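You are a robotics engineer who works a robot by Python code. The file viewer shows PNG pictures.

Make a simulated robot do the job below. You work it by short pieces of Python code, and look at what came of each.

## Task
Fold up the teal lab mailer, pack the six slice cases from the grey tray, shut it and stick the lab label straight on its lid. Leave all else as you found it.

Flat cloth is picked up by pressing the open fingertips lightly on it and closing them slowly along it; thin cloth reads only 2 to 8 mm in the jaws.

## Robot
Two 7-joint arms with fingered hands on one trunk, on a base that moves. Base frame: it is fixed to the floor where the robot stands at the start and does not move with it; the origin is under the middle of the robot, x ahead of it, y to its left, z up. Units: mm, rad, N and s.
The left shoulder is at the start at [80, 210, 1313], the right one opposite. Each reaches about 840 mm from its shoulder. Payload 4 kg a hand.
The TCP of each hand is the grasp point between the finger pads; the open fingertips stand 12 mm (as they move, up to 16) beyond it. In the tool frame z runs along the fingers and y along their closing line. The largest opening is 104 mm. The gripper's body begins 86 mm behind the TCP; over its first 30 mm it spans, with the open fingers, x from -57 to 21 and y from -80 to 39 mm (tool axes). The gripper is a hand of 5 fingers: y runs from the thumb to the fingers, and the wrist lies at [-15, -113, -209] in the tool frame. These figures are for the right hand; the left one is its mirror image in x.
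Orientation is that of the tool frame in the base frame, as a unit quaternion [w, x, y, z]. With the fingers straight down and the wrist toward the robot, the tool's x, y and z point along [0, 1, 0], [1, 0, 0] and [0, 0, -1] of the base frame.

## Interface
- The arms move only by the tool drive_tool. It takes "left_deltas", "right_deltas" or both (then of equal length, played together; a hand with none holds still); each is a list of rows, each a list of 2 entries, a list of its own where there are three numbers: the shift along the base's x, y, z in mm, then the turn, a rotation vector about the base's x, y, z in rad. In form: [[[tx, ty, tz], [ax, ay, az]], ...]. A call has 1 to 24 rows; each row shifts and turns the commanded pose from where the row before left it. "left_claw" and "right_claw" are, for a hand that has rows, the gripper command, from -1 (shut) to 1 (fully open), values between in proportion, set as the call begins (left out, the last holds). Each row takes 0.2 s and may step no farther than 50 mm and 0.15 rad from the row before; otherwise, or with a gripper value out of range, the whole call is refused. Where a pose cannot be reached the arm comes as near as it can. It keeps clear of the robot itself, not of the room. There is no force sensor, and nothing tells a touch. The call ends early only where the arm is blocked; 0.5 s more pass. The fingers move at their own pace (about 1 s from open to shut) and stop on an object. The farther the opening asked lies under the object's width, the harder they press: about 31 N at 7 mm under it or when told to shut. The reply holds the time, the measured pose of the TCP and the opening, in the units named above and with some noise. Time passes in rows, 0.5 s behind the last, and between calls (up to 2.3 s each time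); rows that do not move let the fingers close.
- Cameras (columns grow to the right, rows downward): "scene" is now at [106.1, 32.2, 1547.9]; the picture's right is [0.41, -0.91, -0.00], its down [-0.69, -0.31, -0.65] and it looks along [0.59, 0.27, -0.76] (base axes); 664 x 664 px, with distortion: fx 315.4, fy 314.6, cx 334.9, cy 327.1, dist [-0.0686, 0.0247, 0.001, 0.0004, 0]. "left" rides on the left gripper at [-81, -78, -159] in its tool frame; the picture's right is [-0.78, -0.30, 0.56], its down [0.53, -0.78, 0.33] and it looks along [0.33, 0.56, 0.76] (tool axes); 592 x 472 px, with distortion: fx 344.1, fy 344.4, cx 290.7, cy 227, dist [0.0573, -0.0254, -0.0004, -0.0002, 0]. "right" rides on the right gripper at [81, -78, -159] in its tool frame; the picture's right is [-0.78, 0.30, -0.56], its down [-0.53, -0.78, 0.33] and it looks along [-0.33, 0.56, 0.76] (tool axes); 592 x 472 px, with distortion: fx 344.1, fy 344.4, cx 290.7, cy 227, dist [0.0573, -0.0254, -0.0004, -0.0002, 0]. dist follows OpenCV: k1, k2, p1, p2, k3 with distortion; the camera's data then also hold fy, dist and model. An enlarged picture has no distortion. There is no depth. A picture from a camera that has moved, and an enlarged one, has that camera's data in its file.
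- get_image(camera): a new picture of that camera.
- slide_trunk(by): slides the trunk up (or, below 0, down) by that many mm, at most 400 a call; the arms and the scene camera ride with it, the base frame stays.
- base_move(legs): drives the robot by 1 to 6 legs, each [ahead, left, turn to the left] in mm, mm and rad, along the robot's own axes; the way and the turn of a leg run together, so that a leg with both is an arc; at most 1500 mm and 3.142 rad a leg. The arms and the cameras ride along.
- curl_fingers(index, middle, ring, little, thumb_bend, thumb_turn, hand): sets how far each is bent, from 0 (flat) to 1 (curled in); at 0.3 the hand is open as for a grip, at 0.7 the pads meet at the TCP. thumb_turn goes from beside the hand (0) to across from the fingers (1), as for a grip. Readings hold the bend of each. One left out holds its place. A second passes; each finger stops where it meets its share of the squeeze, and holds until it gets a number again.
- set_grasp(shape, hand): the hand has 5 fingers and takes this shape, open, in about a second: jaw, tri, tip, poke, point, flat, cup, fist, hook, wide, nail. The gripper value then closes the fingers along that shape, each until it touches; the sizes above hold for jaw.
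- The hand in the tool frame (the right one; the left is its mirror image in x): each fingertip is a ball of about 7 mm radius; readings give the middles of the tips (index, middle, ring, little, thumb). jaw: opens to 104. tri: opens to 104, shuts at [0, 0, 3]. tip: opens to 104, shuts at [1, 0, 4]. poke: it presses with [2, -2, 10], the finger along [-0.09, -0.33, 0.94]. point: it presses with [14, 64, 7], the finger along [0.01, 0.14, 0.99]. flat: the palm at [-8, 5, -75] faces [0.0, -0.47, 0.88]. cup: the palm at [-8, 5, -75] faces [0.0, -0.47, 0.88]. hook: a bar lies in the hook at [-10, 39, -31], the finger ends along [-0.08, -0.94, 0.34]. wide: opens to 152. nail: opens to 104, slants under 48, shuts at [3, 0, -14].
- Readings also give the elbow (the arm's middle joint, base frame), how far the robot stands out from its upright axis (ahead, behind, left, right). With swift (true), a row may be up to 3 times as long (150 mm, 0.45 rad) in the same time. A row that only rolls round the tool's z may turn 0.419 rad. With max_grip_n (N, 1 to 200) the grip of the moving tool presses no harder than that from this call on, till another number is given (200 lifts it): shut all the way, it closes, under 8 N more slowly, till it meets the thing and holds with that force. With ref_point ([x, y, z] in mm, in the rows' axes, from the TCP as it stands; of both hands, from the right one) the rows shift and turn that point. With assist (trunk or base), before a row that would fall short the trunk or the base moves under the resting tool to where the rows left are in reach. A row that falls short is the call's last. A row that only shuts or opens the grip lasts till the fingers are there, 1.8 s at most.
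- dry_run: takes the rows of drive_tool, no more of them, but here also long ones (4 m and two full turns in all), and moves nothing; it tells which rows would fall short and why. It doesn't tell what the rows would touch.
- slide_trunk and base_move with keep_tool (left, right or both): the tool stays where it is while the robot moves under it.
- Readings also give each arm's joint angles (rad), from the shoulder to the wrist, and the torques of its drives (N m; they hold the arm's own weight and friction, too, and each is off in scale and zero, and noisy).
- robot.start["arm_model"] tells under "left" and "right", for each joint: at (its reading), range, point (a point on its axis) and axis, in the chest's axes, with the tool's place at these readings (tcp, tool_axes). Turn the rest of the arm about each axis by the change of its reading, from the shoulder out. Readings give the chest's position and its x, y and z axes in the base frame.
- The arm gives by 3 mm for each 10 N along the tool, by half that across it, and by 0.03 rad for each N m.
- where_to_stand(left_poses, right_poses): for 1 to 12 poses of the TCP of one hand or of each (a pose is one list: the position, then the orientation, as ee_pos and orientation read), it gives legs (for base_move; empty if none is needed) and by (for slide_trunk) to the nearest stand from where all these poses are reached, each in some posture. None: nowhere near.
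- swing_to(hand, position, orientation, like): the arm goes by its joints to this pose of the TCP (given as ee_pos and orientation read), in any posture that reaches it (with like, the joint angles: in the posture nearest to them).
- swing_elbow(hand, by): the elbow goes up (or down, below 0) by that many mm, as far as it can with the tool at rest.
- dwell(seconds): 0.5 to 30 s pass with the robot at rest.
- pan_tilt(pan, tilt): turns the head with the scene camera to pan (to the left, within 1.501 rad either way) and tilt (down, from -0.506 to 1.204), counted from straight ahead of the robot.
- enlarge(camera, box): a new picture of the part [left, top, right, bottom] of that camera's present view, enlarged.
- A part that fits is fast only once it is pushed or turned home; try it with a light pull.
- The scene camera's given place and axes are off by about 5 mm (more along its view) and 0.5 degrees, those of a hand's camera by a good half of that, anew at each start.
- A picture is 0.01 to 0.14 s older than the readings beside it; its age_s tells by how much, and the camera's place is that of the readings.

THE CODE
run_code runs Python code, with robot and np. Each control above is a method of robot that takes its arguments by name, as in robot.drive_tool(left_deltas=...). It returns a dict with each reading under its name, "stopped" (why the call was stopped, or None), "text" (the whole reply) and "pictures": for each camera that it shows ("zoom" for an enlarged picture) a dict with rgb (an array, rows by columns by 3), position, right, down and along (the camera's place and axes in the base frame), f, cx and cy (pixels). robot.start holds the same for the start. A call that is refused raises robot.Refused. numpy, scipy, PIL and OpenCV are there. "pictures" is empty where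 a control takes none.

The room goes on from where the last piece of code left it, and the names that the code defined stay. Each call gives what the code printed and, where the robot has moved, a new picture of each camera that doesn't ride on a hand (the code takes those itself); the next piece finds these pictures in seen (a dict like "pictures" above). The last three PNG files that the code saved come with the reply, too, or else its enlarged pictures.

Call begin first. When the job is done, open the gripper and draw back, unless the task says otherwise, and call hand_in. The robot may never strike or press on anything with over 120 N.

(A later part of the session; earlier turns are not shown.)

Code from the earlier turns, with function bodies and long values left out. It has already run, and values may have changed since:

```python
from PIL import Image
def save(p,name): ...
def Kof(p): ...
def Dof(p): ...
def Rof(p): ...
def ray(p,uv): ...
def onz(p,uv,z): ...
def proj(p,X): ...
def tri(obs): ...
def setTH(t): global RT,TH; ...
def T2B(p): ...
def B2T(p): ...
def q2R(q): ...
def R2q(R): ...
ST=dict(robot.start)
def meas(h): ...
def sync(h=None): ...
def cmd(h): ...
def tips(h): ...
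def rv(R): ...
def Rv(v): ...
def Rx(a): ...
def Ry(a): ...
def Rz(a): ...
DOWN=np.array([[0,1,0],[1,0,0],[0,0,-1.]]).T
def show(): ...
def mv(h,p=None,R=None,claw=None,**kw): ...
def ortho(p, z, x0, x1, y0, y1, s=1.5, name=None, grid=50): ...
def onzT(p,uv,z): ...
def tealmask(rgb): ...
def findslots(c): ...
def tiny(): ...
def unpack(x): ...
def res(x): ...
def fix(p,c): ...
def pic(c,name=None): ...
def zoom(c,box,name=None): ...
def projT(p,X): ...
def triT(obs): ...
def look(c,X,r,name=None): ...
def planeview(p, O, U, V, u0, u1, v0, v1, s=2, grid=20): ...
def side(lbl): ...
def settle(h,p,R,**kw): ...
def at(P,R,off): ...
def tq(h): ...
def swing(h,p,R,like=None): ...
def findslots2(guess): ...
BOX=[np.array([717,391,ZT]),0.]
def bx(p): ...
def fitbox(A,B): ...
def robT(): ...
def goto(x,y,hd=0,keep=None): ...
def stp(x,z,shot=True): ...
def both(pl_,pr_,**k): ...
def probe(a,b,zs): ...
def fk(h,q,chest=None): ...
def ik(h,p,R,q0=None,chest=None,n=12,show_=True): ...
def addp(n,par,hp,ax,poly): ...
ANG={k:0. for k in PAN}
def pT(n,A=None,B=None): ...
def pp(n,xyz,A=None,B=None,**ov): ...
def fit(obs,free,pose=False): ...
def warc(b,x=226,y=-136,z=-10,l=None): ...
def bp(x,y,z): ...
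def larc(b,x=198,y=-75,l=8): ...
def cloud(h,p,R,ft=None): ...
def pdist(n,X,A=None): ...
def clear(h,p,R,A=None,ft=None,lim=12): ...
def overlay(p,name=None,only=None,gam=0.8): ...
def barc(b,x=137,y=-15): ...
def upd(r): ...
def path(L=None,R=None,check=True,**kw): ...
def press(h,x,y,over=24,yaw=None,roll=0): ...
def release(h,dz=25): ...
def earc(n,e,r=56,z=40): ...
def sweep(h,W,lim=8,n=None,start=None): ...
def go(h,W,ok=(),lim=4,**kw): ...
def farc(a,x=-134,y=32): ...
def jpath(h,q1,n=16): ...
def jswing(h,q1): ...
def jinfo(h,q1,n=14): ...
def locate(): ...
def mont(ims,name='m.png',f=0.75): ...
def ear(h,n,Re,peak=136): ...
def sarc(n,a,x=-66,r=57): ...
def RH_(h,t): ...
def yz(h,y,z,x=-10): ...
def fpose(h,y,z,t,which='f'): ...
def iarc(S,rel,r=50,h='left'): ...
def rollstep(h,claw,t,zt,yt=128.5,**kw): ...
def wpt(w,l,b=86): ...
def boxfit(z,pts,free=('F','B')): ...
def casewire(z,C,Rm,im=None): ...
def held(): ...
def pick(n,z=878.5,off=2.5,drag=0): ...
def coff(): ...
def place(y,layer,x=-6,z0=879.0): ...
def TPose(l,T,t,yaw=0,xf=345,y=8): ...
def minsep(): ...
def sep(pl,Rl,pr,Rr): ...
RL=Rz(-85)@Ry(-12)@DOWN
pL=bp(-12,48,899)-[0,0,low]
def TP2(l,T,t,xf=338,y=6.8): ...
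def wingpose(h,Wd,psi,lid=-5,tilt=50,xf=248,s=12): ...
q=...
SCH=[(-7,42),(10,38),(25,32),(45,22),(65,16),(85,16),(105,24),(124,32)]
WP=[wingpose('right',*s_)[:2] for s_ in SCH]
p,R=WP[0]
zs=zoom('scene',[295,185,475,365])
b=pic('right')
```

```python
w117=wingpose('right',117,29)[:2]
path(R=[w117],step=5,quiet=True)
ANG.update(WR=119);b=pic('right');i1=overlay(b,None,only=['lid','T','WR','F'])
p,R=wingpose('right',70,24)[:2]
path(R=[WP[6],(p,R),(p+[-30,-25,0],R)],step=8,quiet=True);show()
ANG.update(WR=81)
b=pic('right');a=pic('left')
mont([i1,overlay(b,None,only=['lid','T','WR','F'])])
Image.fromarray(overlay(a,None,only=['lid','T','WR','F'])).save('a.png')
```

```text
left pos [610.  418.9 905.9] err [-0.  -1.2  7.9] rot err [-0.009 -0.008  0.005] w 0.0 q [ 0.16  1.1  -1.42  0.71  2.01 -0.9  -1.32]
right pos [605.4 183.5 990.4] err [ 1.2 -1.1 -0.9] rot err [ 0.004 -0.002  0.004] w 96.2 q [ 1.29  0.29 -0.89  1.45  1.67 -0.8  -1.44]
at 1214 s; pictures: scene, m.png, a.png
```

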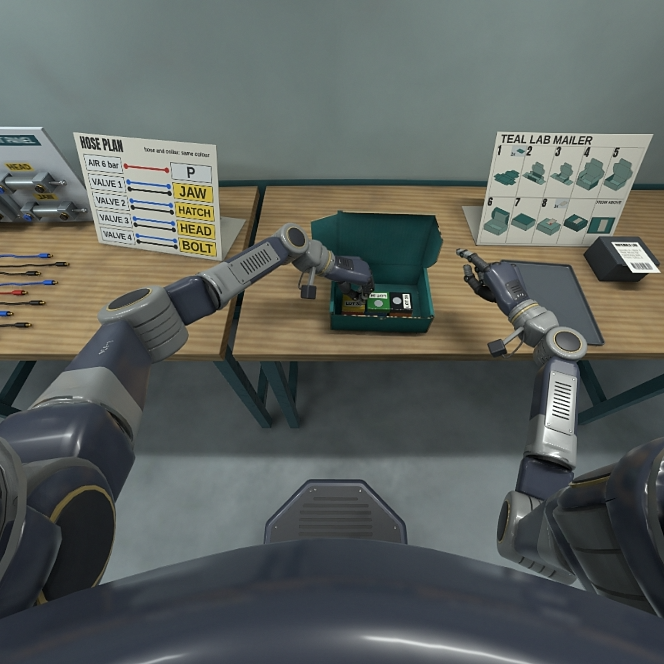

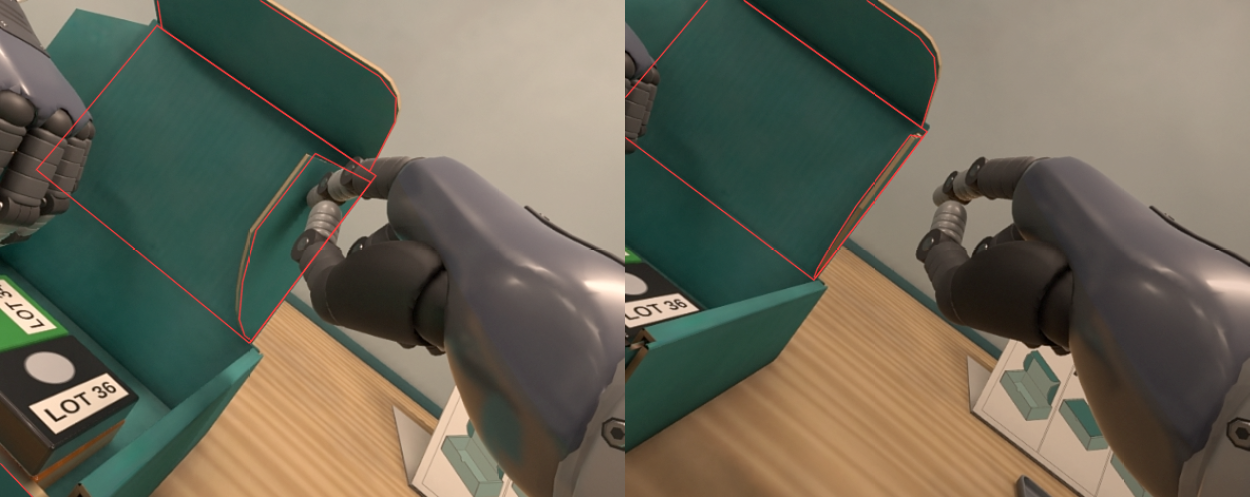

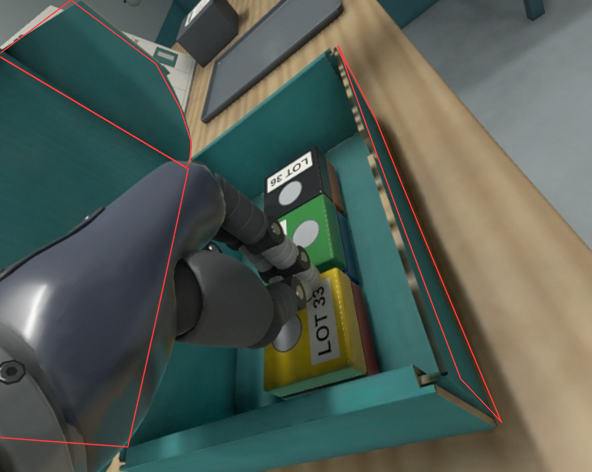

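```python
ANG.update(WR=80)
mv('left',pL+[0,0,10],RL,step=8,quiet=True)
go('left',[(pL+[-15,0,60],RL),(pL+[-40,120,90],RL),(np.array([590,590,1030.]),Rz(-42)@Ry(-50)@DOWN)])
upd(robot.set_grasp(shape='point',hand='left'));sync('left')
upd(robot.set_grasp(shape='jaw',hand='right'));sync('right')
mv('right',np.array([570,200,1010.]),Rz(35)@Ry(-20)@DOWN,claw=-1,quiet=True)
zs=zoom('scene',[295,185,475,365],'zs.png')
ftR=np.array(ST['right_fingertips']);print(ftR)
WPL=[wingpose('left',*s_) for s_ in [(1,42),(12,38),(25,32),(45,22),(65,16),(85,16),(105,24),(118,29)]]
q=None
for w in WPL:
    print(w[3],clear('left',w[0],w[1],w[2],lim=15));q=ik('left',w[0],w[1],q0=q,n=1)
for yaw in (20,35,50):
    RR=Rz(yaw)@Ry(-10)@DOWN;low=(ftR@RR.T)[:,2].min()-7;pR=bp(-8,-44,899)-[0,0,low]
    print(yaw,clear('right',pR,RR,lim=25),[sep(w[0],w[1],pR,RR) for w in WPL[3:]]);ik('right',pR,RR,n=1)
Image.fromarray(overlay(zs,None,only=['lid','T','WR','WL','F'])).save('zs.png')
```

```text
[[  5.6  29.7   4.2]
 [-10.6  38.4   4.5]
 [-26.4  37.1  -0.3]
 [-40.6  34.1 -10. ]
 [ -0.3 -32.5   2.8]]
i {'WL:i': 0}
left cost 0.10 err 0.0 [ 0.32  0.6  -0.37  0.93  1.77 -0.79 -1.62] elbow [ 257.  745. 1033.]
i {'WL:i': 0}
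left cost 0.07 err 0.0 [ 0.33  0.5  -0.38  1.08  1.69 -0.7  -1.54] elbow [ 232.  739. 1020.]
i {'WL:i': 0}
left cost 0.05 err 0.0 [ 0.41  0.4  -0.52  1.25  1.61 -0.52 -1.43] elbow [ 201.  740. 1008.]
i {'WL:i': 0}
left cost 0.01 err 0.0 [ 0.56  0.28 -0.82  1.44  1.18 -0.2  -0.98] elbow [ 166.  741. 1000.]
i {'WL:i': 0}
left cost 0.01 err 0.0 [ 0.61  0.24 -1.    1.51 -0.37 -0.15  0.58] elbow [154. 740. 998.]
i {'WL:i': 0}
left cost 0.01 err 0.0 [ 0.59  0.24 -1.05  1.52 -0.66 -0.19  0.87] elbow [155. 740. 998.]
i {'WL:i': 0}
left cost 0.00 err 0.0 [ 0.55  0.27 -0.95  1.48  0.64 -0.13 -0.43] elbow [163. 741. 999.]
i {'WL:i': 0}
left cost 0.01 err 0.0 [ 0.49  0.3  -0.87  1.43  1.23 -0.2  -1.  ] elbow [ 175.  741. 1002.]
20 {'F:t': 16} [(139, 'cam', 'cam'), (103, 'cam', 'cam'), (88, 'cam', 'cam'), (101, 'cam', 'cam'), (108, 'cam', 'cam')]
right cost 0.02 err 0.0 [ 0.67  0.47 -0.9   1.5   0.45 -0.97 -0.11] elbow [ 199.  182. 1018.]
35 {'F:t': 22} [(173, 'cam', 'cam'), (135, 'cam', 'cam'), (120, 'cam', 'cam'), (123, 'i', 'i'), (114, 'i', 'i')]
right cost 0.02 err 0.0 [ 0.71  0.56 -0.93  1.4   0.79 -0.99 -0.47] elbow [ 214.  161. 1031.]
50 {'FR:t': 21, 'WR:palm': 21, 'SR:t': 23, 'MR:t': 17, 'IR:t': 17} [(169, 'i', 'm'), (152, 'i', 'm'), (135, 'i', 'm'), (119, 'i', 'm'), (109, 'i', 'm')]
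right cost 0.03 err 0.0 [ 0.74  0.71 -1.03  1.26  1.15 -1.03 -0.79] elbow [ 238.  131. 1058.]
at 1224 s; pictures: scene, zs.png
```

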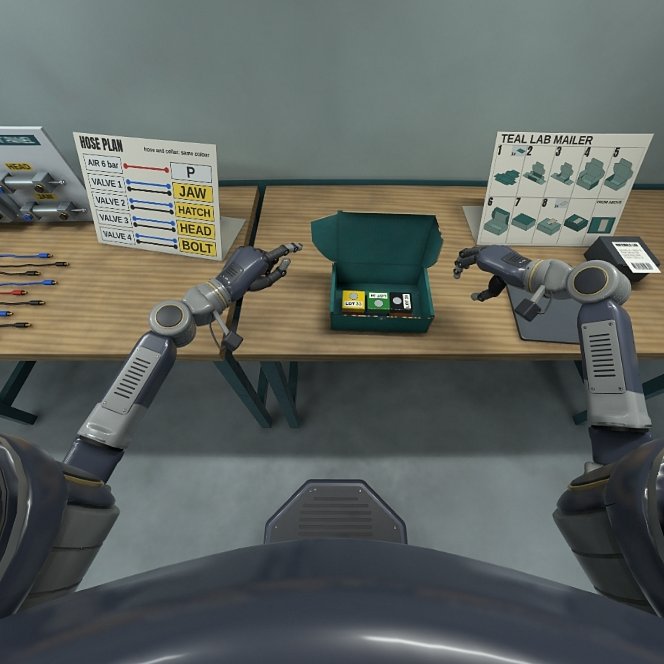

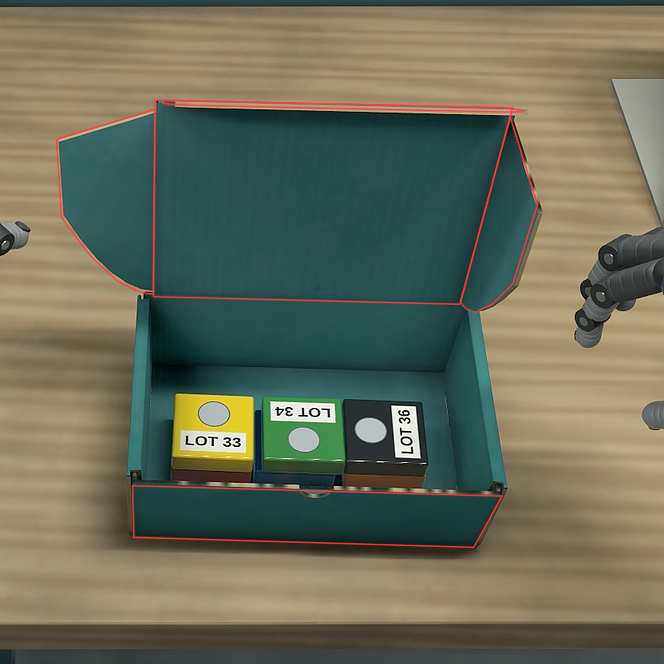

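```python
mv('right',np.array([570,200,1010.]),Rz(35)@Ry(-20)@DOWN,claw=-1,quiet=True)
ftR=np.array(ST['right_fingertips']);print(ftR)
RR=Rz(33)@Ry(-10)@DOWN;low=(ftR@RR.T)[:,2].min()-7;pR=bp(-6,-48,899)-[0,0,low]
go('right',[(pR+[-25,-60,80],RR),(pR+[-5,0,55],RR),(pR+[0,0,6],RR)],step=25)
settle('right',pR+[0,0,6],RR)
mv('right',pR+[0,0,-12],RR,step=5,quiet=True);show();print(tips('right').round(1))
SL_=[(1,42),(12,38),(25,32),(45,22),(65,16),(85,16),(105,24),(117,29)]
WPL=[wingpose('left',*s_,tilt=40,xf=246) for s_ in SL_]
q=None
for w in WPL:
    print(w[3],clear('left',w[0],w[1],w[2],lim=15),sep(w[0],w[1],pR,RR));q=ik('left',w[0],w[1],q0=q,n=1)
```

```text
[[  6.2   3.6   4. ]
 [-11.5   3.    4.4]
 [-26.8   3.9  -0.2]
 [-43.1  42.8 -12.6]
 [ -1.   -7.1   2.9]]
Traceback (most recent call last):
  File "code149", line 4, in <module>
    go('right',[(pR+[-25,-60,80],RR),(pR+[-5,0,55],RR),(pR+[0,0,6],RR)],step=25)
    ~~^^^^^^^^^^^^^^^^^^^^^^^^^^^^^^^^^^^^^^^^^^^^^^^^^^^^^^^^^^^^^^^^^^^^^^^^^^
  File "code74", line 14, in go
    if bad: raise RuntimeError('clearance %s %s'%(h,bad))
            ^^^^^^^^^^^^^^^^^^^^^^^^^^^^^^^^^^^^^^^^^^^^^
RuntimeError: clearance right {'WR:l': -7}
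at 1227 s; pictures: scene
```

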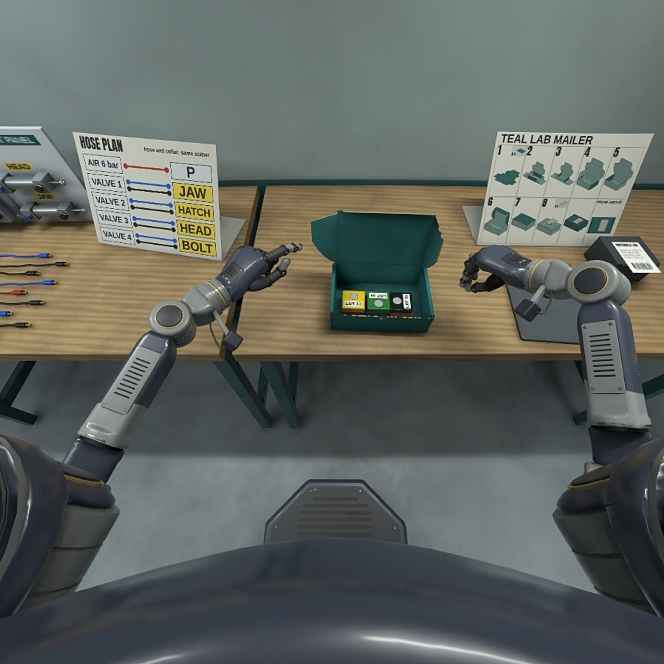

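```python
go('right',[(pR+[-55,-80,85],RR),(pR+[-50,0,85],RR),(pR+[-5,0,55],RR),(pR+[0,0,6],RR)],step=25)
settle('right',pR+[0,0,6],RR)
mv('right',pR+[0,0,-12],RR,step=5,quiet=True);show();print(tips('right').round(1))
SL_=[(1,42),(12,38),(25,32),(45,22),(65,16),(85,16),(105,24),(117,29)]
WPL=[wingpose('left',*s_,tilt=40,xf=246) for s_ in SL_]
q=None
for w in WPL:
    print(w[3],clear('left',w[0],w[1],w[2],lim=15),sep(w[0],w[1],pR,RR));q=ik('left',w[0],w[1],q0=q,n=1)
```

```text
left pos [ 589.4  591.4 1029.9] err [-1.1  0.6  1.9] rot err [ 0.003 -0.    -0.002] w 96.3 q [ 1.29  0.58 -1.54  1.63  1.88 -0.44 -1.29]
right pos [613.1 324.5 905.2] err [0.7 0.5 7.1] rot err [ 0.007 -0.009 -0.009] w 0.0 q [ 0.85  0.65 -1.2   1.4   0.85 -0.85 -0.33]
[[613.1 332.8 903.1]
 [619.1 318.4 902.9]
 [630.7 303.9 906.1]
 [665.2 306.6 923.6]
 [612.7 325.3 904.1]]
i {'WL:i': 0} (210, 'i', 'i')
left cost 0.04 err 0.0 [ 0.45  0.67 -0.63  1.05  1.55 -0.73 -1.24] elbow [ 263.  777. 1047.]
i {'WL:i': 0} (205, 'i', 'i')
left cost 0.02 err 0.0 [ 0.33  0.53 -0.37  1.19  1.28 -0.76 -1.14] elbow [ 240.  742. 1025.]
i {'WL:i': 0} (198, 'i', 'i')
left cost 0.01 err 0.0 [ 0.39  0.43 -0.49  1.35  1.11 -0.63 -0.92] elbow [ 211.  742. 1013.]
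i {'WL:i': 0} (170, 'cam', 'cam')
left cost 0.00 err 0.0 [ 0.49  0.32 -0.74  1.53  0.56 -0.46 -0.34] elbow [ 179.  742. 1003.]
i {'WL:i': 0} (132, 'cam', 'cam')
left cost 0.00 err 0.0 [ 0.52  0.29 -0.9   1.61 -0.   -0.46  0.23] elbow [ 169.  742. 1001.]
i {'WL:i': 0} (117, 'cam', 'cam')
left cost 0.00 err 0.0 [ 0.5   0.29 -0.95  1.62 -0.13 -0.47  0.37] elbow [ 170.  742. 1002.]
i {'WL:i': 0} (130, 'i', 'i')
left cost 0.00 err 0.0 [ 0.47  0.31 -0.87  1.58  0.31 -0.44 -0.07] elbow [ 177.  742. 1003.]
i {'WL:i': 0} (121, 'i', 'i')
left cost 0.00 err 0.0 [ 0.43  0.35 -0.8   1.53  0.6  -0.45 -0.35] elbow [ 188.  742. 1006.]
at 1232 s; pictures: scene
```

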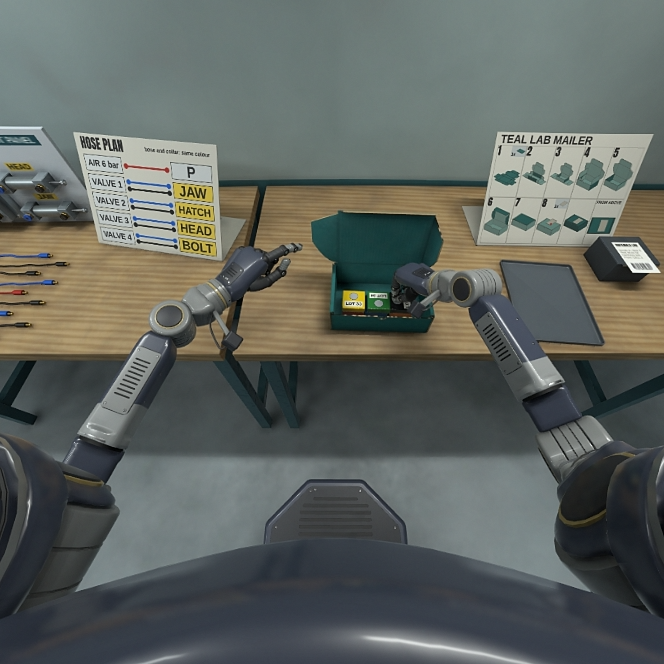

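```python
WL_=[w[:2] for w in WPL]
p,R=WL_[0]
go('left',[(p+[-40,35,0],R),(p+[-10,35,0],R),(p+[3,8,0],R)],lim=2)
path(L=WL_[:5],step=6,quiet=True);show()
ANG.update(WL=62)
zs=zoom('scene',[295,185,475,365]);a=pic('left')
mont([overlay(zs,None,only=['lid','T','WL','F']),overlay(a,None,only=['lid','T','WL','F'])])
```

```text
left pos [634.7 537.  996.8] err [-1.5  0.9 -0.9] rot err [ 0.001 -0.003 -0.002] w 0.0 q [ 0.62  1.3  -2.11  1.64  2.66  0.84 -1.11]
right pos [613.8 323.6 906.2] err [ 1.4 -0.4  8.1] rot err [ 0.006 -0.011 -0.011] w 0.0 q [ 0.85  0.65 -1.2   1.4   0.85 -0.85 -0.33]
at 1237 s; pictures: scene, m.png
```

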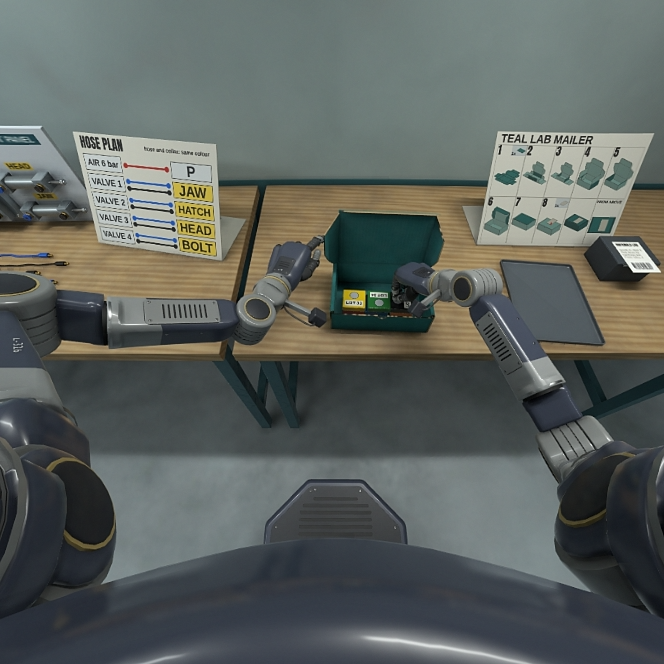

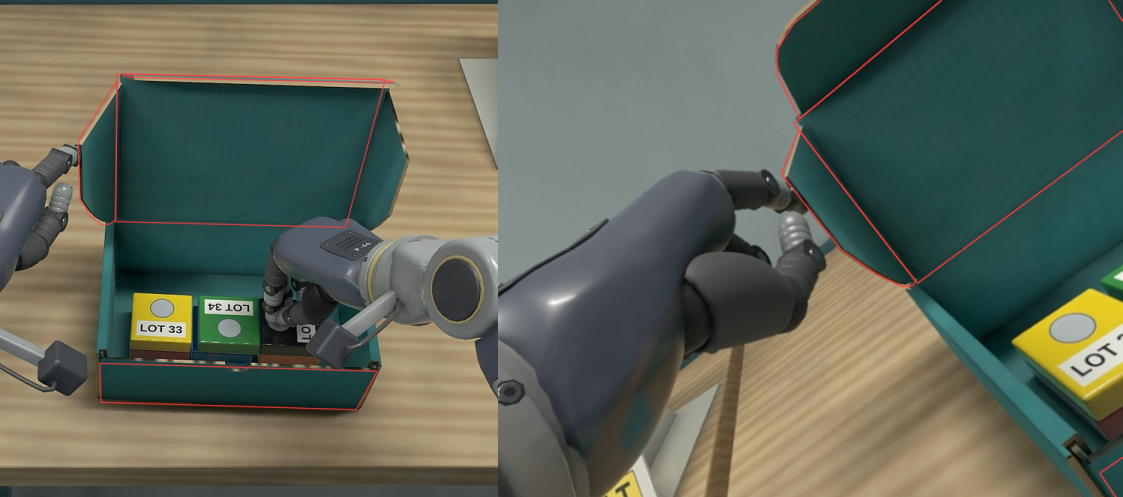

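```python
BOX[0][1]-=1.5
WL2=[wingpose('left',*s_,tilt=40,xf=246)[:2] for s_ in [(85,16),(105,24),(117,29)]]
path(L=WL2,step=6,quiet=True);show()
ANG.update(WL=119);a=pic('left');i1=overlay(a,None,only=['lid','T','WL','F'])
p,R=wingpose('left',70,24,tilt=40)[:2]
path(L=[WL2[1],(p,R),(p+[-30,25,0],R)],step=8,quiet=True)
ANG.update(WL=80)
a=pic('left');b=pic('right')
mont([i1,overlay(a,None,only=['lid','T','WL','F'])])
Image.fromarray(overlay(b,None,only=['lid','T','WL','WR','F'])).save('a.png')
```

```text
left pos [634.9 500.6 997.5] err [-0.3  1.3  1.5] rot err [-0.003 -0.001 -0.008] w 96.0 q [ 0.62  1.31 -2.09  1.55  2.45  0.57 -0.97]
right pos [613.8 323.6 906.2] err [ 1.4 -0.4  8.1] rot err [ 0.006 -0.011 -0.011] w 0.0 q [ 0.85  0.66 -1.2   1.41  0.85 -0.86 -0.33]
at 1243 s; pictures: scene, m.png, a.png
```

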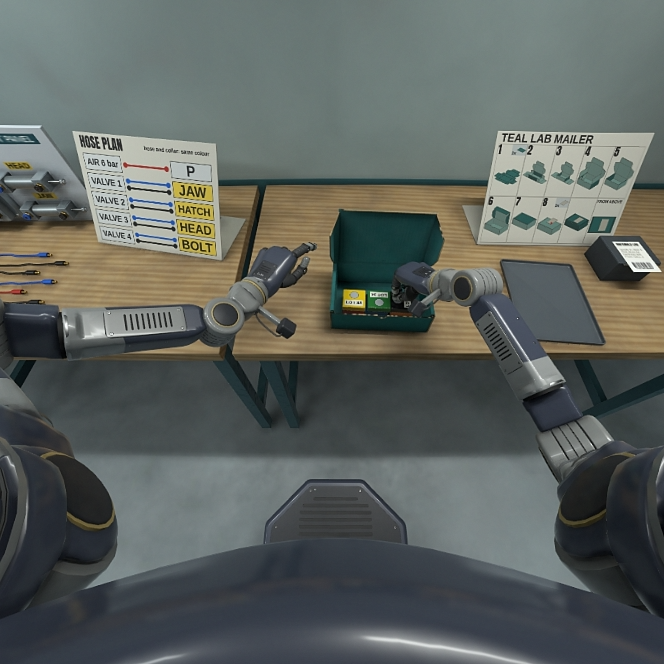

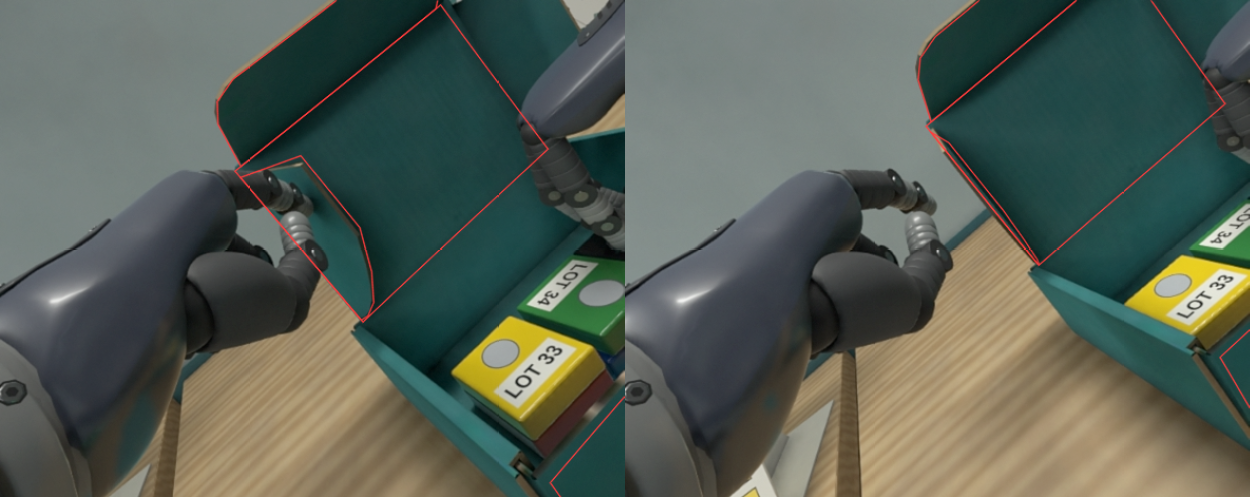

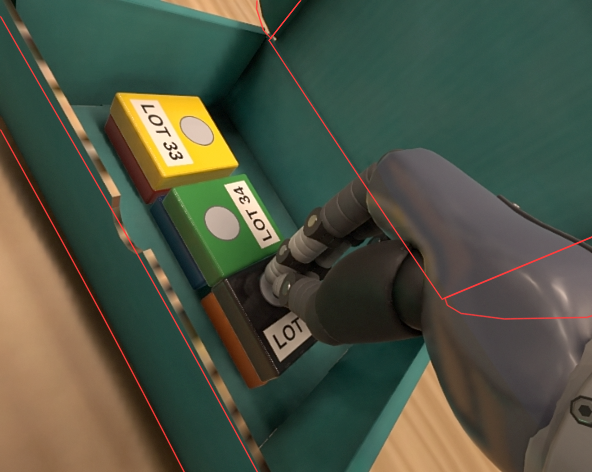

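```python
mv('right',pR+[0,0,10],RR,step=8,quiet=True)
go('right',[(pR+[-10,0,60],RR),(pR+[-55,0,90],RR),(pR+[-60,-130,130],Rz(45)@Ry(-25)@DOWN)])
mv('right',*cmd('right'),claw=0.5,quiet=True)
go('left',[(np.array([570,660,1040.]),Rz(-55)@Ry(-35)@DOWN)])
upd(robot.set_grasp(shape='jaw',hand='left'));sync('left')
print(ST['stands out'])
goto(115,430,keep='both');sync('left');sync('right');show()
zs=look('scene',bp(0,0,970),200,'zs.png')
a=pic('left');b=pic('right')
mont([overlay(a,None,only=['lid','T','WL','WR','F']),overlay(b,None,only=['lid','T','WL','WR','F'])])
```

```text
[598.0, 270.0, 524.0, 491.0]
robot (array([112.69 , 429.088]), 0.0030000000000000027) [516.0, 270.0, 517.0, 437.0]
left pos [ 567.6  662.6 1041.7] err [0. 0. 0.] rot err [0. 0. 0.] w 96.4 q [ 1.65  0.95 -1.6   1.72  2.09 -0.96 -1.27]
right pos [ 552.8  197.2 1038.9] err [0. 0. 0.] rot err [0. 0. 0.] w 78.4 q [ 1.58  0.46 -1.17  1.94  1.35 -1.37 -0.84]
at 1254 s; pictures: scene, zs.png, m.png
```

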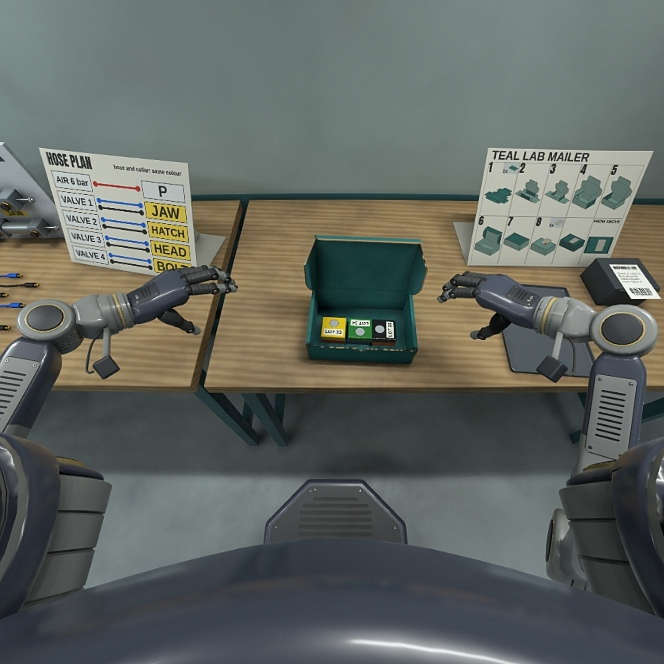

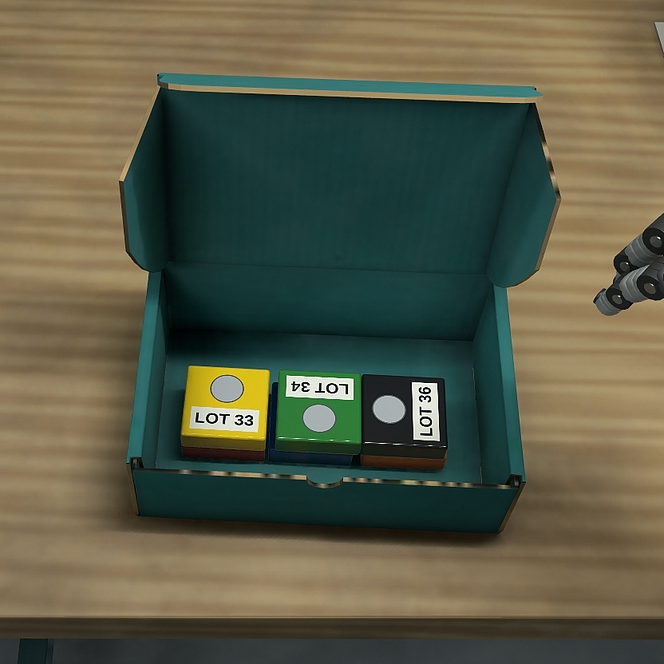

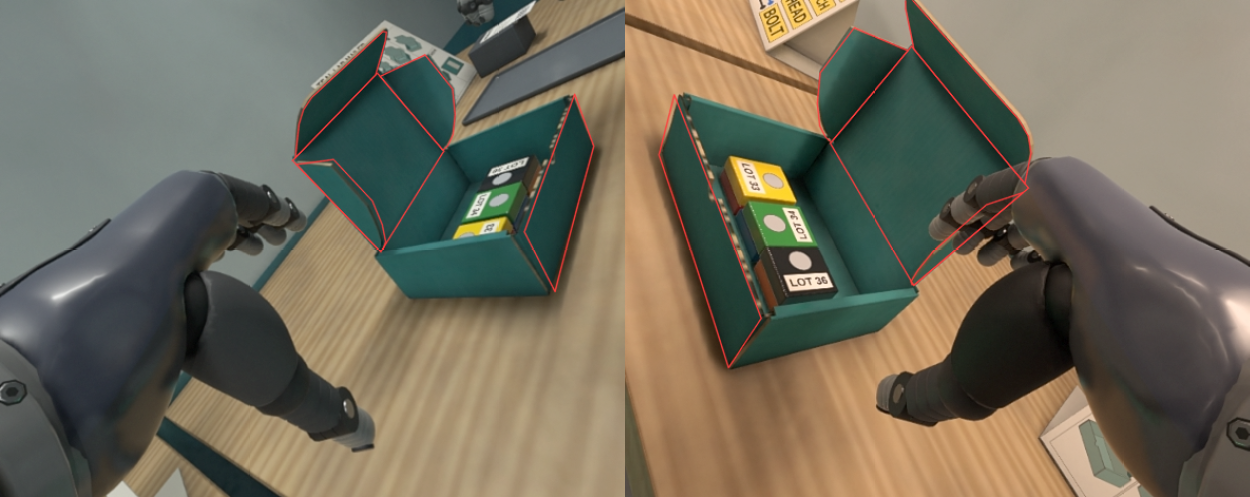

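```python
za=zoom('left',[265,10,592,300],'za.png');zb=zoom('right',[10,0,420,360],'zb.png')
```

```text
at 1257 s; pictures: za.png, zb.png
```

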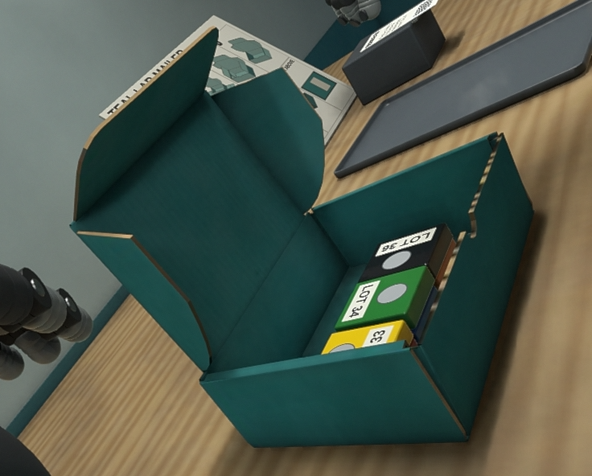

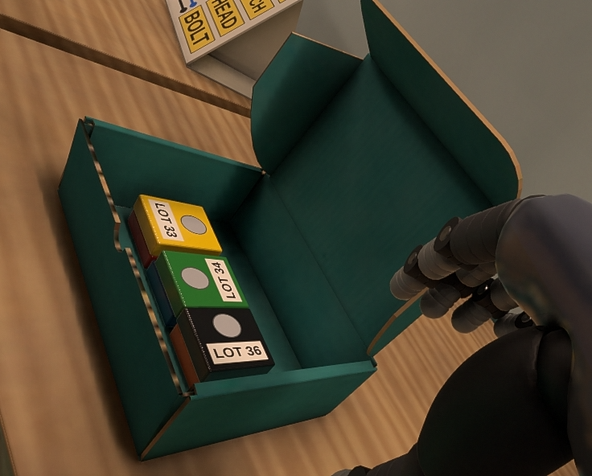

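```python
obs=[(za,'F',2,(416,344)),(za,'F',3,(468,437)),(za,'F',1,(501,134)),(za,'F',(-147.7,11),(474,236)),(za,'F',(-147.7,-11),(473,210)),(za,'B',2,(203,378)),(za,'lid',2,(72,226)),(za,'WL',5,(132,237)),(za,'WL',4,(189,302)),(za,'WR',5,(281,69)),(za,'WR',4,(321,118)),(za,'T',3,(217,29)),
(zb,'F',2,(82,120)),(zb,'F',1,(187,394)),(zb,'F',0,(142,457)),(zb,'F',(-147.7,11),(117,216)),(zb,'F',(-147.7,-11),(128,251)),(zb,'WL',5,(293,34)),(zb,'WL',4,(254,86)),(zb,'B',1,(375,364)),
(zs,'lid',2,(159,75)),(zs,'lid',1,(535,89)),(zs,'WL',5,(122,181)),(zs,'WR',5,(557,199)),(zs,'F',2,(131,463)),(zs,'F',1,(521,485)),(zs,'F',(-147.7,11),(306,477)),(zs,'F',(-147.7,-11),(343,479))]
fit(obs,['F','B','lid','T','WL','WR'],pose=True)
mont([overlay(za,None,only=['lid','T','WL','WR','F','B']),overlay(zb,None,only=['lid','T','WL','WR','F','B'])])
```

```text
{'F': np.float64(85.6), 'B': np.float64(88.2), 'lid': np.float64(-4.2), 'T': np.float64(63.7), 'WL': np.float64(74.6), 'WR': np.float64(80.3)} [623.3 370.  863.8] -3.0 res [ 2.2  0.9 -0.8 -0.3  0.4 -1.5 -8.1 -3.1 -1.7  1.7 -1.3  1.8 -0.7  1.  -0.9 -1.2  0.9 -0.3 -0.4 -2.9  1.   2.1  0.  -0.  -1.1 -0.  -3.7  0.8 -1.1 -0.1  1.
  5.5 -0.3 -1.6  0.  -1.9 -1.8  2.3  0.5  1.8 -0.9  0.3  0.2 -0.  -0.7 -1.4 -0.4 -1.3  0.7  3.8 -0.9  1.3  0.3  0.2  0.1 -0. ]
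at 1257 s; pictures: m.png
```

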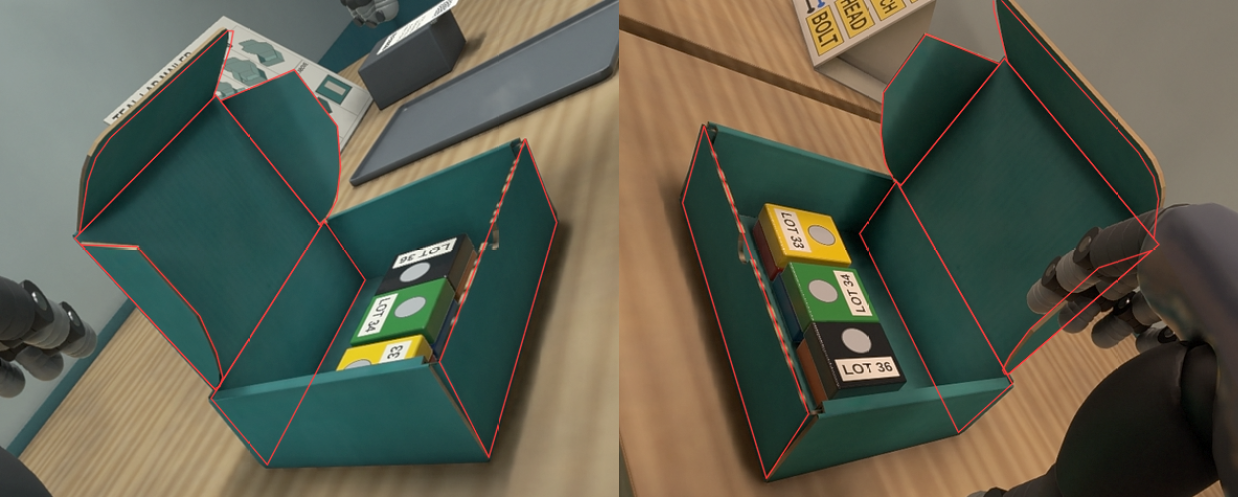

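```python
ANG.update(WL=76)
mv('right',*cmd('right'),claw=-0.23,quiet=True);mv('right',*cmd('right'),quiet=True)
FT=np.array(ST['right_fingertips']);print(FT)
def CP(l,T,t,r=32,y=15,off=0):
    A=dict(ANG,lid=l,T=T);R=Rz(BOX[1])@Ry(-t)@DOWN
    return at(pp('T',[297+r,y,-8.5-off],A),R,FT[4]),R
CS=[(-4,64,5),(5,68,5),(15,69,6),(25,70,8),(35,72,11),(45,76,15),(55,84,20),(62,92,24),(67,98,25)]
q=None
for c in CS:
    p,R=CP(*c);A=dict(ANG,lid=c[0],T=c[1]);print(c,p.round(),clear('right',p,R,A,lim=25));q=ik('right',p,R,q0=q,n=1)
```

```text
[[  6.4  27.2   3. ]
 [-11.3  26.8   3.7]
 [-26.8  28.2  -0.3]
 [-42.7  30.  -11.6]
 [  0.  -27.8   2.4]]
(-4, 64, 5) [ 723.  380. 1111.] {'lid:t': 24, 'T:t': 0}
right cost 0.22 err 0.0 [ 0.33  1.43 -1.34  1.44  0.74 -1.44  1.1 ] elbow [ 469.  104. 1245.]
(5, 68, 5) [ 694.  381. 1106.] {'lid:t': 24, 'T:t': 0}
right cost 0.24 err 0.0 [ 0.38  1.49 -1.44  1.56  0.8  -1.44  1.23] elbow [ 466.   91. 1264.]
(15, 69, 6) [ 666.  383. 1097.] {'lid:i': 21, 'lid:m': 21, 'lid:r': 24, 'lid:t': 24, 'T:i': 21, 'T:m': 21, 'T:r': 24, 'T:t': 0}
right cost 0.28 err 0.0 [ 0.4   1.49 -1.5   1.69  0.77 -1.47  1.34] elbow [ 462.   83. 1267.]
(25, 70, 8) [ 639.  384. 1084.] {'lid:i': 17, 'lid:m': 17, 'lid:r': 20, 'lid:t': 24, 'T:i': 17, 'T:m': 17, 'T:r': 20, 'T:t': 0}
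right cost 0.31 err 0.0 [ 0.42  1.48 -1.56  1.81  0.71 -1.5   1.45] elbow [ 460.   79. 1264.]
(35, 72, 11) [ 615.  385. 1066.] {'lid:i': 14, 'lid:m': 14, 'lid:r': 16, 'lid:l': 24, 'lid:t': 24, 'T:i': 14, 'T:m': 14, 'T:r': 16, 'T:l': 24, 'T:t': 0}
right cost 0.37 err 0.0 [ 0.43  1.43 -1.64  1.91  0.58 -1.54  1.56] elbow [ 458.   78. 1251.]
(45, 76, 15) [ 595.  386. 1044.] {'lid:i': 10, 'lid:m': 10, 'lid:r': 13, 'lid:l': 20, 'lid:t': 24, 'T:i': 13, 'T:m': 13, 'T:r': 14, 'T:l': 20, 'T:t': 0}
right cost 0.46 err 0.0 [ 0.43  1.28 -1.7   1.98  0.35 -1.61  1.6 ] elbow [ 449.   80. 1210.]
(55, 84, 20) [ 581.  387. 1017.] {'lid:i': 6, 'lid:m': 5, 'lid:r': 9, 'lid:l': 16, 'lid:t': 24, 'T:i': 15, 'T:m': 15, 'T:r': 15, 'T:l': 18, 'T:t': 0}
right cost 0.34 err 0.1 [ 0.49  0.54 -1.45  2.01 -0.33 -1.57  1.04] elbow [ 320.  130. 1033.]
(62, 92, 24) [576. 388. 997.] {'lid:i': 3, 'lid:m': 2, 'lid:r': 6, 'lid:l': 14, 'lid:t': 24, 'T:i': 19, 'T:m': 19, 'T:r': 19, 'T:l': 19, 'T:t': 0}
right cost 0.16 err 0.0 [ 0.6   0.18 -1.42  1.99 -0.63 -1.32  0.86] elbow [226. 175. 996.]
(67, 98, 25) [575. 388. 982.] {'lid:i': 0, 'lid:m': -1, 'lid:r': 3, 'lid:l': 12, 'lid:t': 24, 'T:i': 24, 'T:m': 25, 'T:r': 24, 'T:l': 22, 'T:t': 0}
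right cost 0.18 err 0.0 [ 0.84  0.15 -1.66  1.97 -0.68 -1.25  0.91] elbow [212. 171. 995.]
at 1262 s; pictures: scene
```

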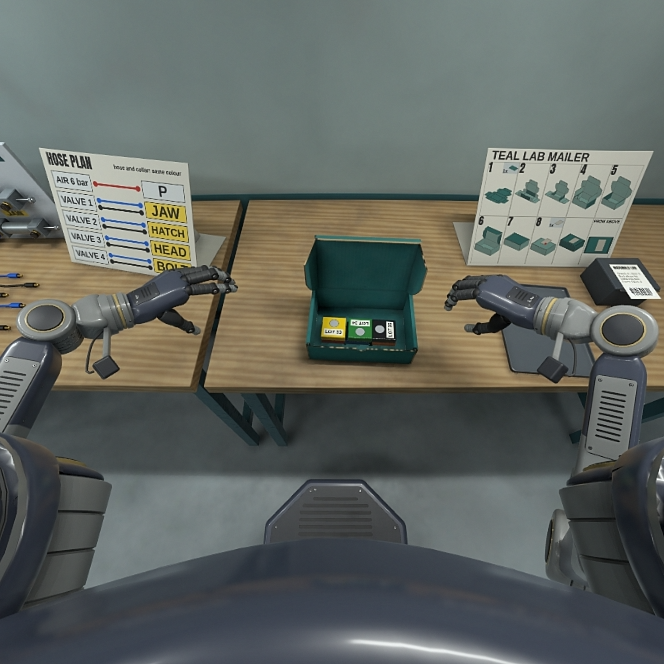

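```python
CS=[(-4,64,18),(5,68,18),(15,69,18),(25,70,18),(35,72,19),(45,76,20),(55,84,22),(62,92,24),(67,98,25)]
p,R=CP(*CS[0],off=10)
W=[(np.array([600,230,1150.]),Rz(25)@Ry(-25)@DOWN),(p+[-40,-20,45],R),(p+[5,0,15],R),(p,R)]
r=path(R=W+[CP(*c) for c in CS],dry=True,step=45,check=False) 
go('right',W);settle('right',p,R);show()
a=pic('left');i1=overlay(a,None,only=['lid','T','WL','WR','F'])
path(R=[CP(*c) for c in CS[:4]],step=8,quiet=True);show()
ANG.update(lid=25,T=70)
a=pic('left');mont([i1,overlay(a,None,only=['lid','T','WL','WR','F'])])
```

```text
20 every row is in reach
right fingertips at the last pose, as now bent (base frame): [[401.0, 594.0, 991.0], [407.0, 578.0, 990.0], [412.0, 562.0, 994.0], [415.0, 546.0, 1006.0], [356.0, 571.0, 967.0]]
left pos [ 566.8  662.8 1040.6] err [-0.8  0.2 -1.1] rot err [0. 0. 0.] w 96.4 q [ 1.65  0.95 -1.6   1.72  2.09 -0.96 -1.27]
right pos [ 725.5  378.3 1125.4] err [0. 0. 0.] rot err [0. 0. 0.] w 39.0 q [ 0.28  1.1  -1.07  1.62  0.22 -1.52  0.96]
left pos [ 566.7  662.9 1040.8] err [-1.   0.3 -0.9] rot err [0. 0. 0.] w 96.4 q [ 1.65  0.95 -1.6   1.72  2.09 -0.96 -1.27]
right pos [ 637.2  385.2 1088.4] err [-0.3  0.9  0. ] rot err [ 0.002  0.005 -0.006] w 39.8 q [ 0.34  0.94 -1.23  1.91  0.08 -1.7   1.08]
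at 1273 s; pictures: scene, m.png
```

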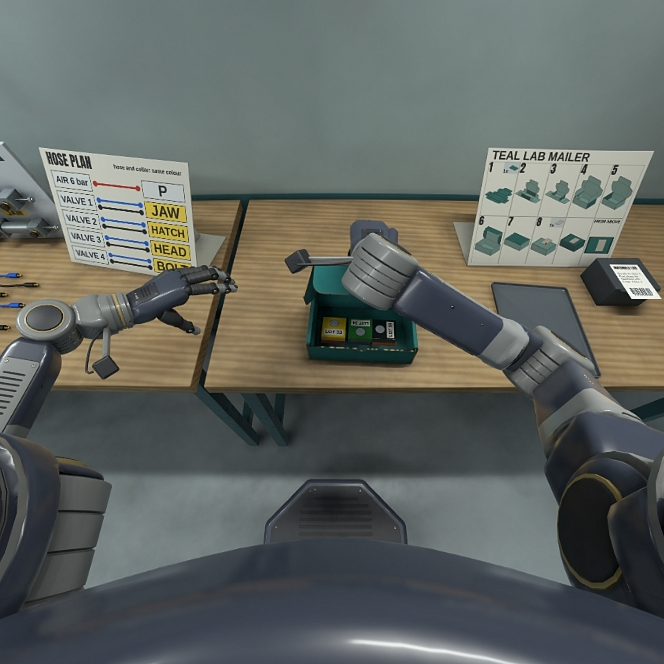

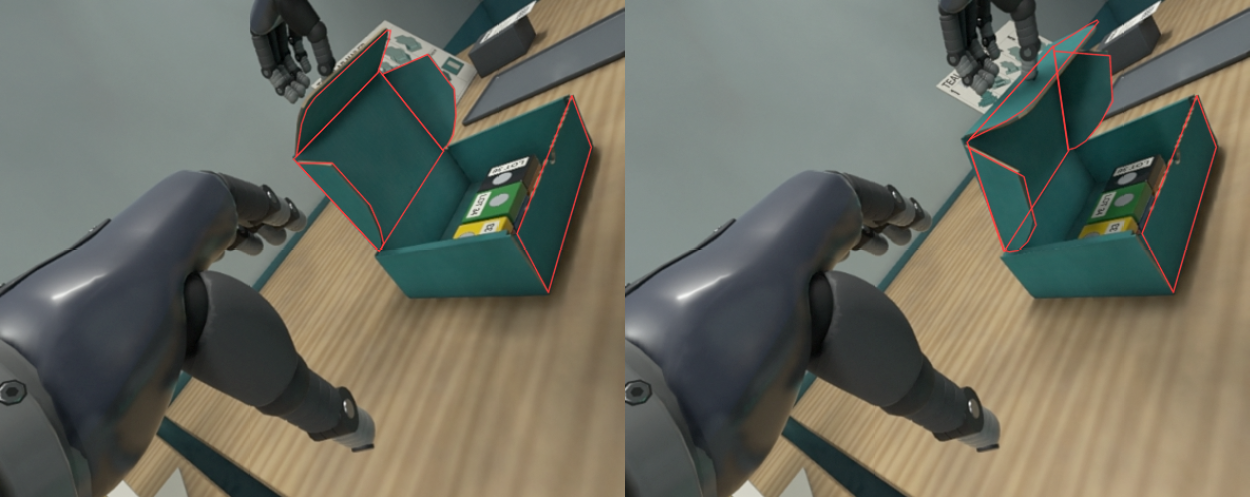

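```python
path(R=[CP(33,72,19)],step=5,quiet=True);show()
ANG.update(lid=32,T=72)
z1=look('left',bp(55,112,940),60);z2=look('left',bp(55,-112,940),70)
a=pic('left')
mont([z1,z2]);Image.fromarray(overlay(a,None,only=['lid','T','WL','WR','F'])).save('a.png')
```

```text
left pos [ 566.9  662.9 1040.6] err [-0.7  0.3 -1.1] rot err [-0.     0.001 -0.002] w 96.4 q [ 1.65  0.95 -1.6   1.72  2.09 -0.96 -1.27]
right pos [ 620.2  386.2 1076. ] err [2.1 0.9 2.4] rot err [-0.001  0.003 -0.009] w 39.9 q [ 0.37  0.88 -1.3   1.97 -0.   -1.7   1.11]
Traceback (most recent call last):
  File "code158", line 5, in <module>
    mont([z1,z2]);Image.fromarray(overlay(a,None,only=['lid','T','WL','WR','F'])).save('a.png')
    ~~~~^^^^^^^^^
  File "code88", line 13, in mont
    def mont(ims,name='m.png',f=0.75): Image.fromarray(np.hstack([cv2.resize(np.asarray(i).astype(np.uint8),None,fx=f*664/i.shape[0],fy=f*664/i.shape[0],interpolation=cv2.INTER_AREA)[:int(f*664)-1] for i in ims])).save(name)
                                                                             ~~~~~~~~~~~~~~~~~~~~^^^^^^^^^^
TypeError: int() argument must be a string, a bytes-like object or a real number, not 'dict'
at 1277 s; pictures: scene, 1794_zoom.png, 1796_zoom.png
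```

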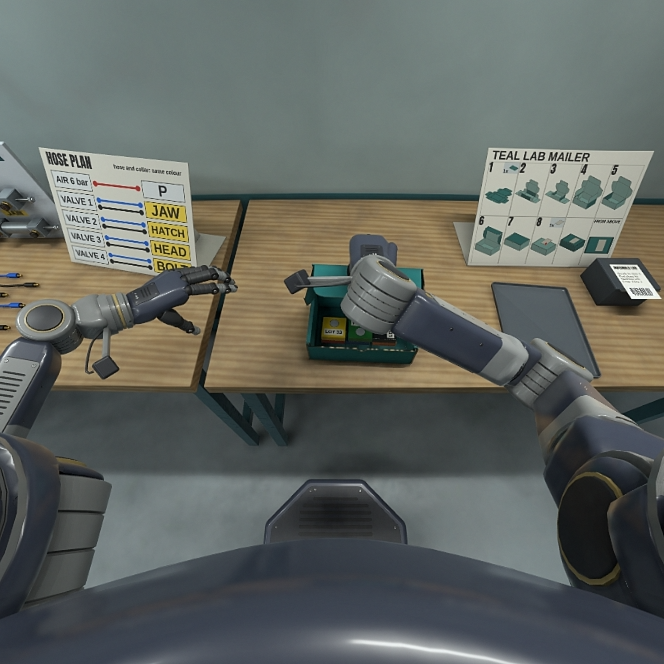

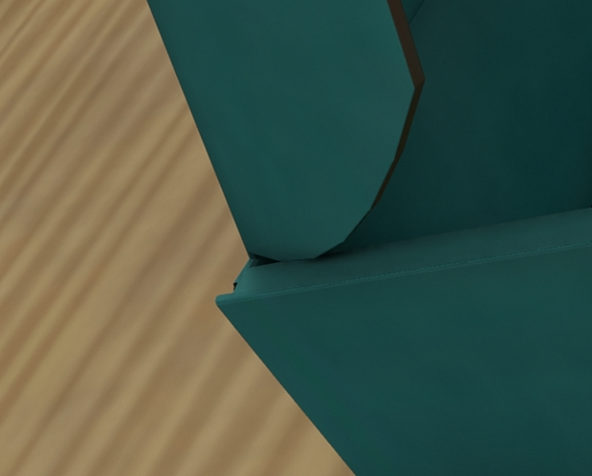

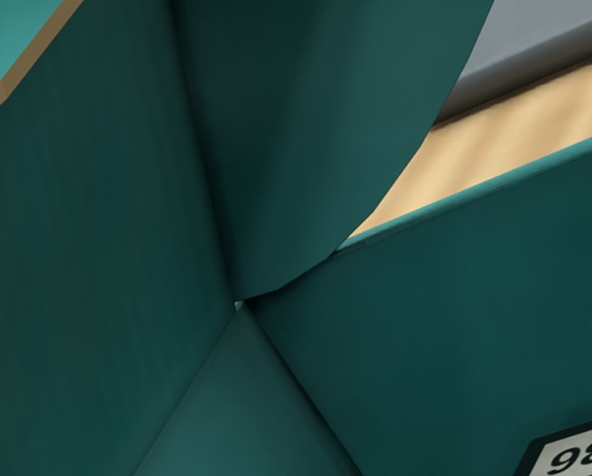

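```python
za=look('left',bp(0,0,990),190)
Image.fromarray(overlay(za,None,only=['lid','T','WL','WR','F'])).save('a.png')
zs=look('scene',bp(0,0,970),200);Image.fromarray(overlay(zs,None,only=['lid','T','WL','WR','F'])).save('b.png')
print(tq('right'),np.array(ST['right_fingertips']))
```

```text
[-0.25  7.48  1.82  2.75 -0.33 -0.06  0.04] [[  6.4  27.2   3. ]
 [-11.6  29.3   3.5]
 [-26.8  28.2  -0.3]
 [-42.7  30.  -11.6]
 [  0.3 -27.8   3.5]]
at 1280 s; pictures: a.png, b.png
```

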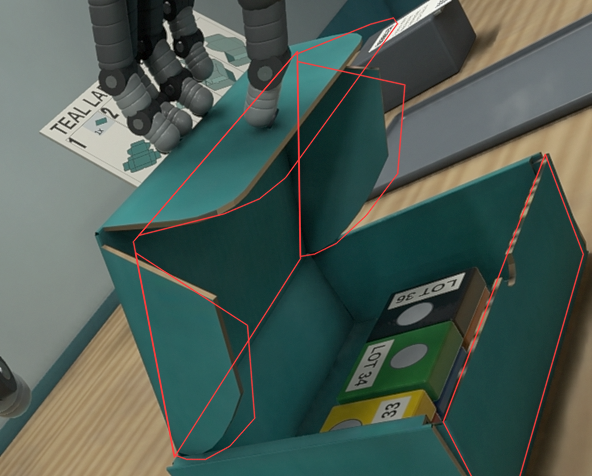

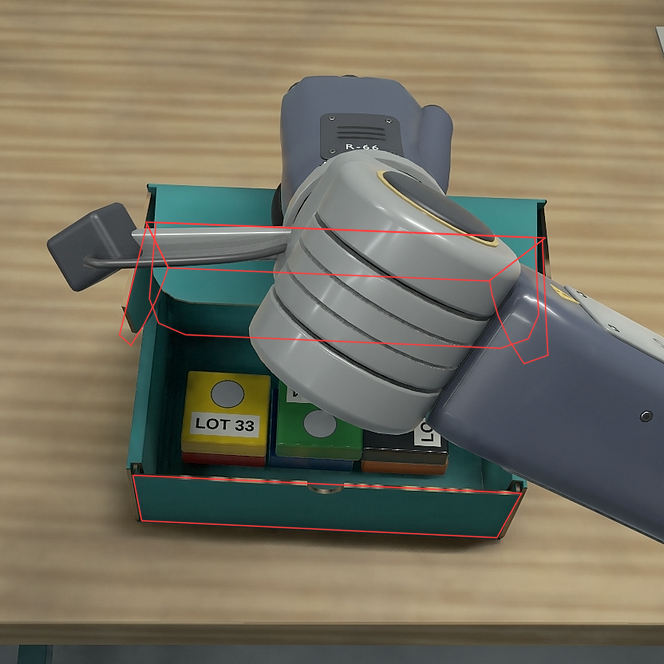

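```python
fit([(za,'lid',2,(100,237)),(za,'WL',5,(215,297)),(za,'WL',4,(239,393)),(za,'WR',4,(387,157)),(za,'WR',5,(378,68)),(za,'T',5,(218,213)),(zs,'lid',2,(149,187)),(zs,'lid',1,(545,203)),(zs,'WL',5,(123,308)),(zs,'T',4,(193,304))],['lid','T','WL','WR'])
Image.fromarray(overlay(za,None,only=['lid','T','WL','WR','F'])).save('a.png')
z1=look('scene',bp(55,112,940),40,'b.png');z2=look('right',bp(55,112,940),50,'c.png')
```

```text
{'lid': np.float64(24.6), 'T': np.float64(85.9), 'WL': np.float64(80.2), 'WR': np.float64(72.7)} [623.3 370.  863.8] -3.0 res [-0.8  1.6  0.8  2.2  1.   2.4 -2.5 -0.3 -0.8  0.8  1.2 -0.1 -0.9  0.   0.2 -0.3  2.  -0.8 -2.9 -0.3]
at 1283 s; pictures: a.png, b.png, c.png
```

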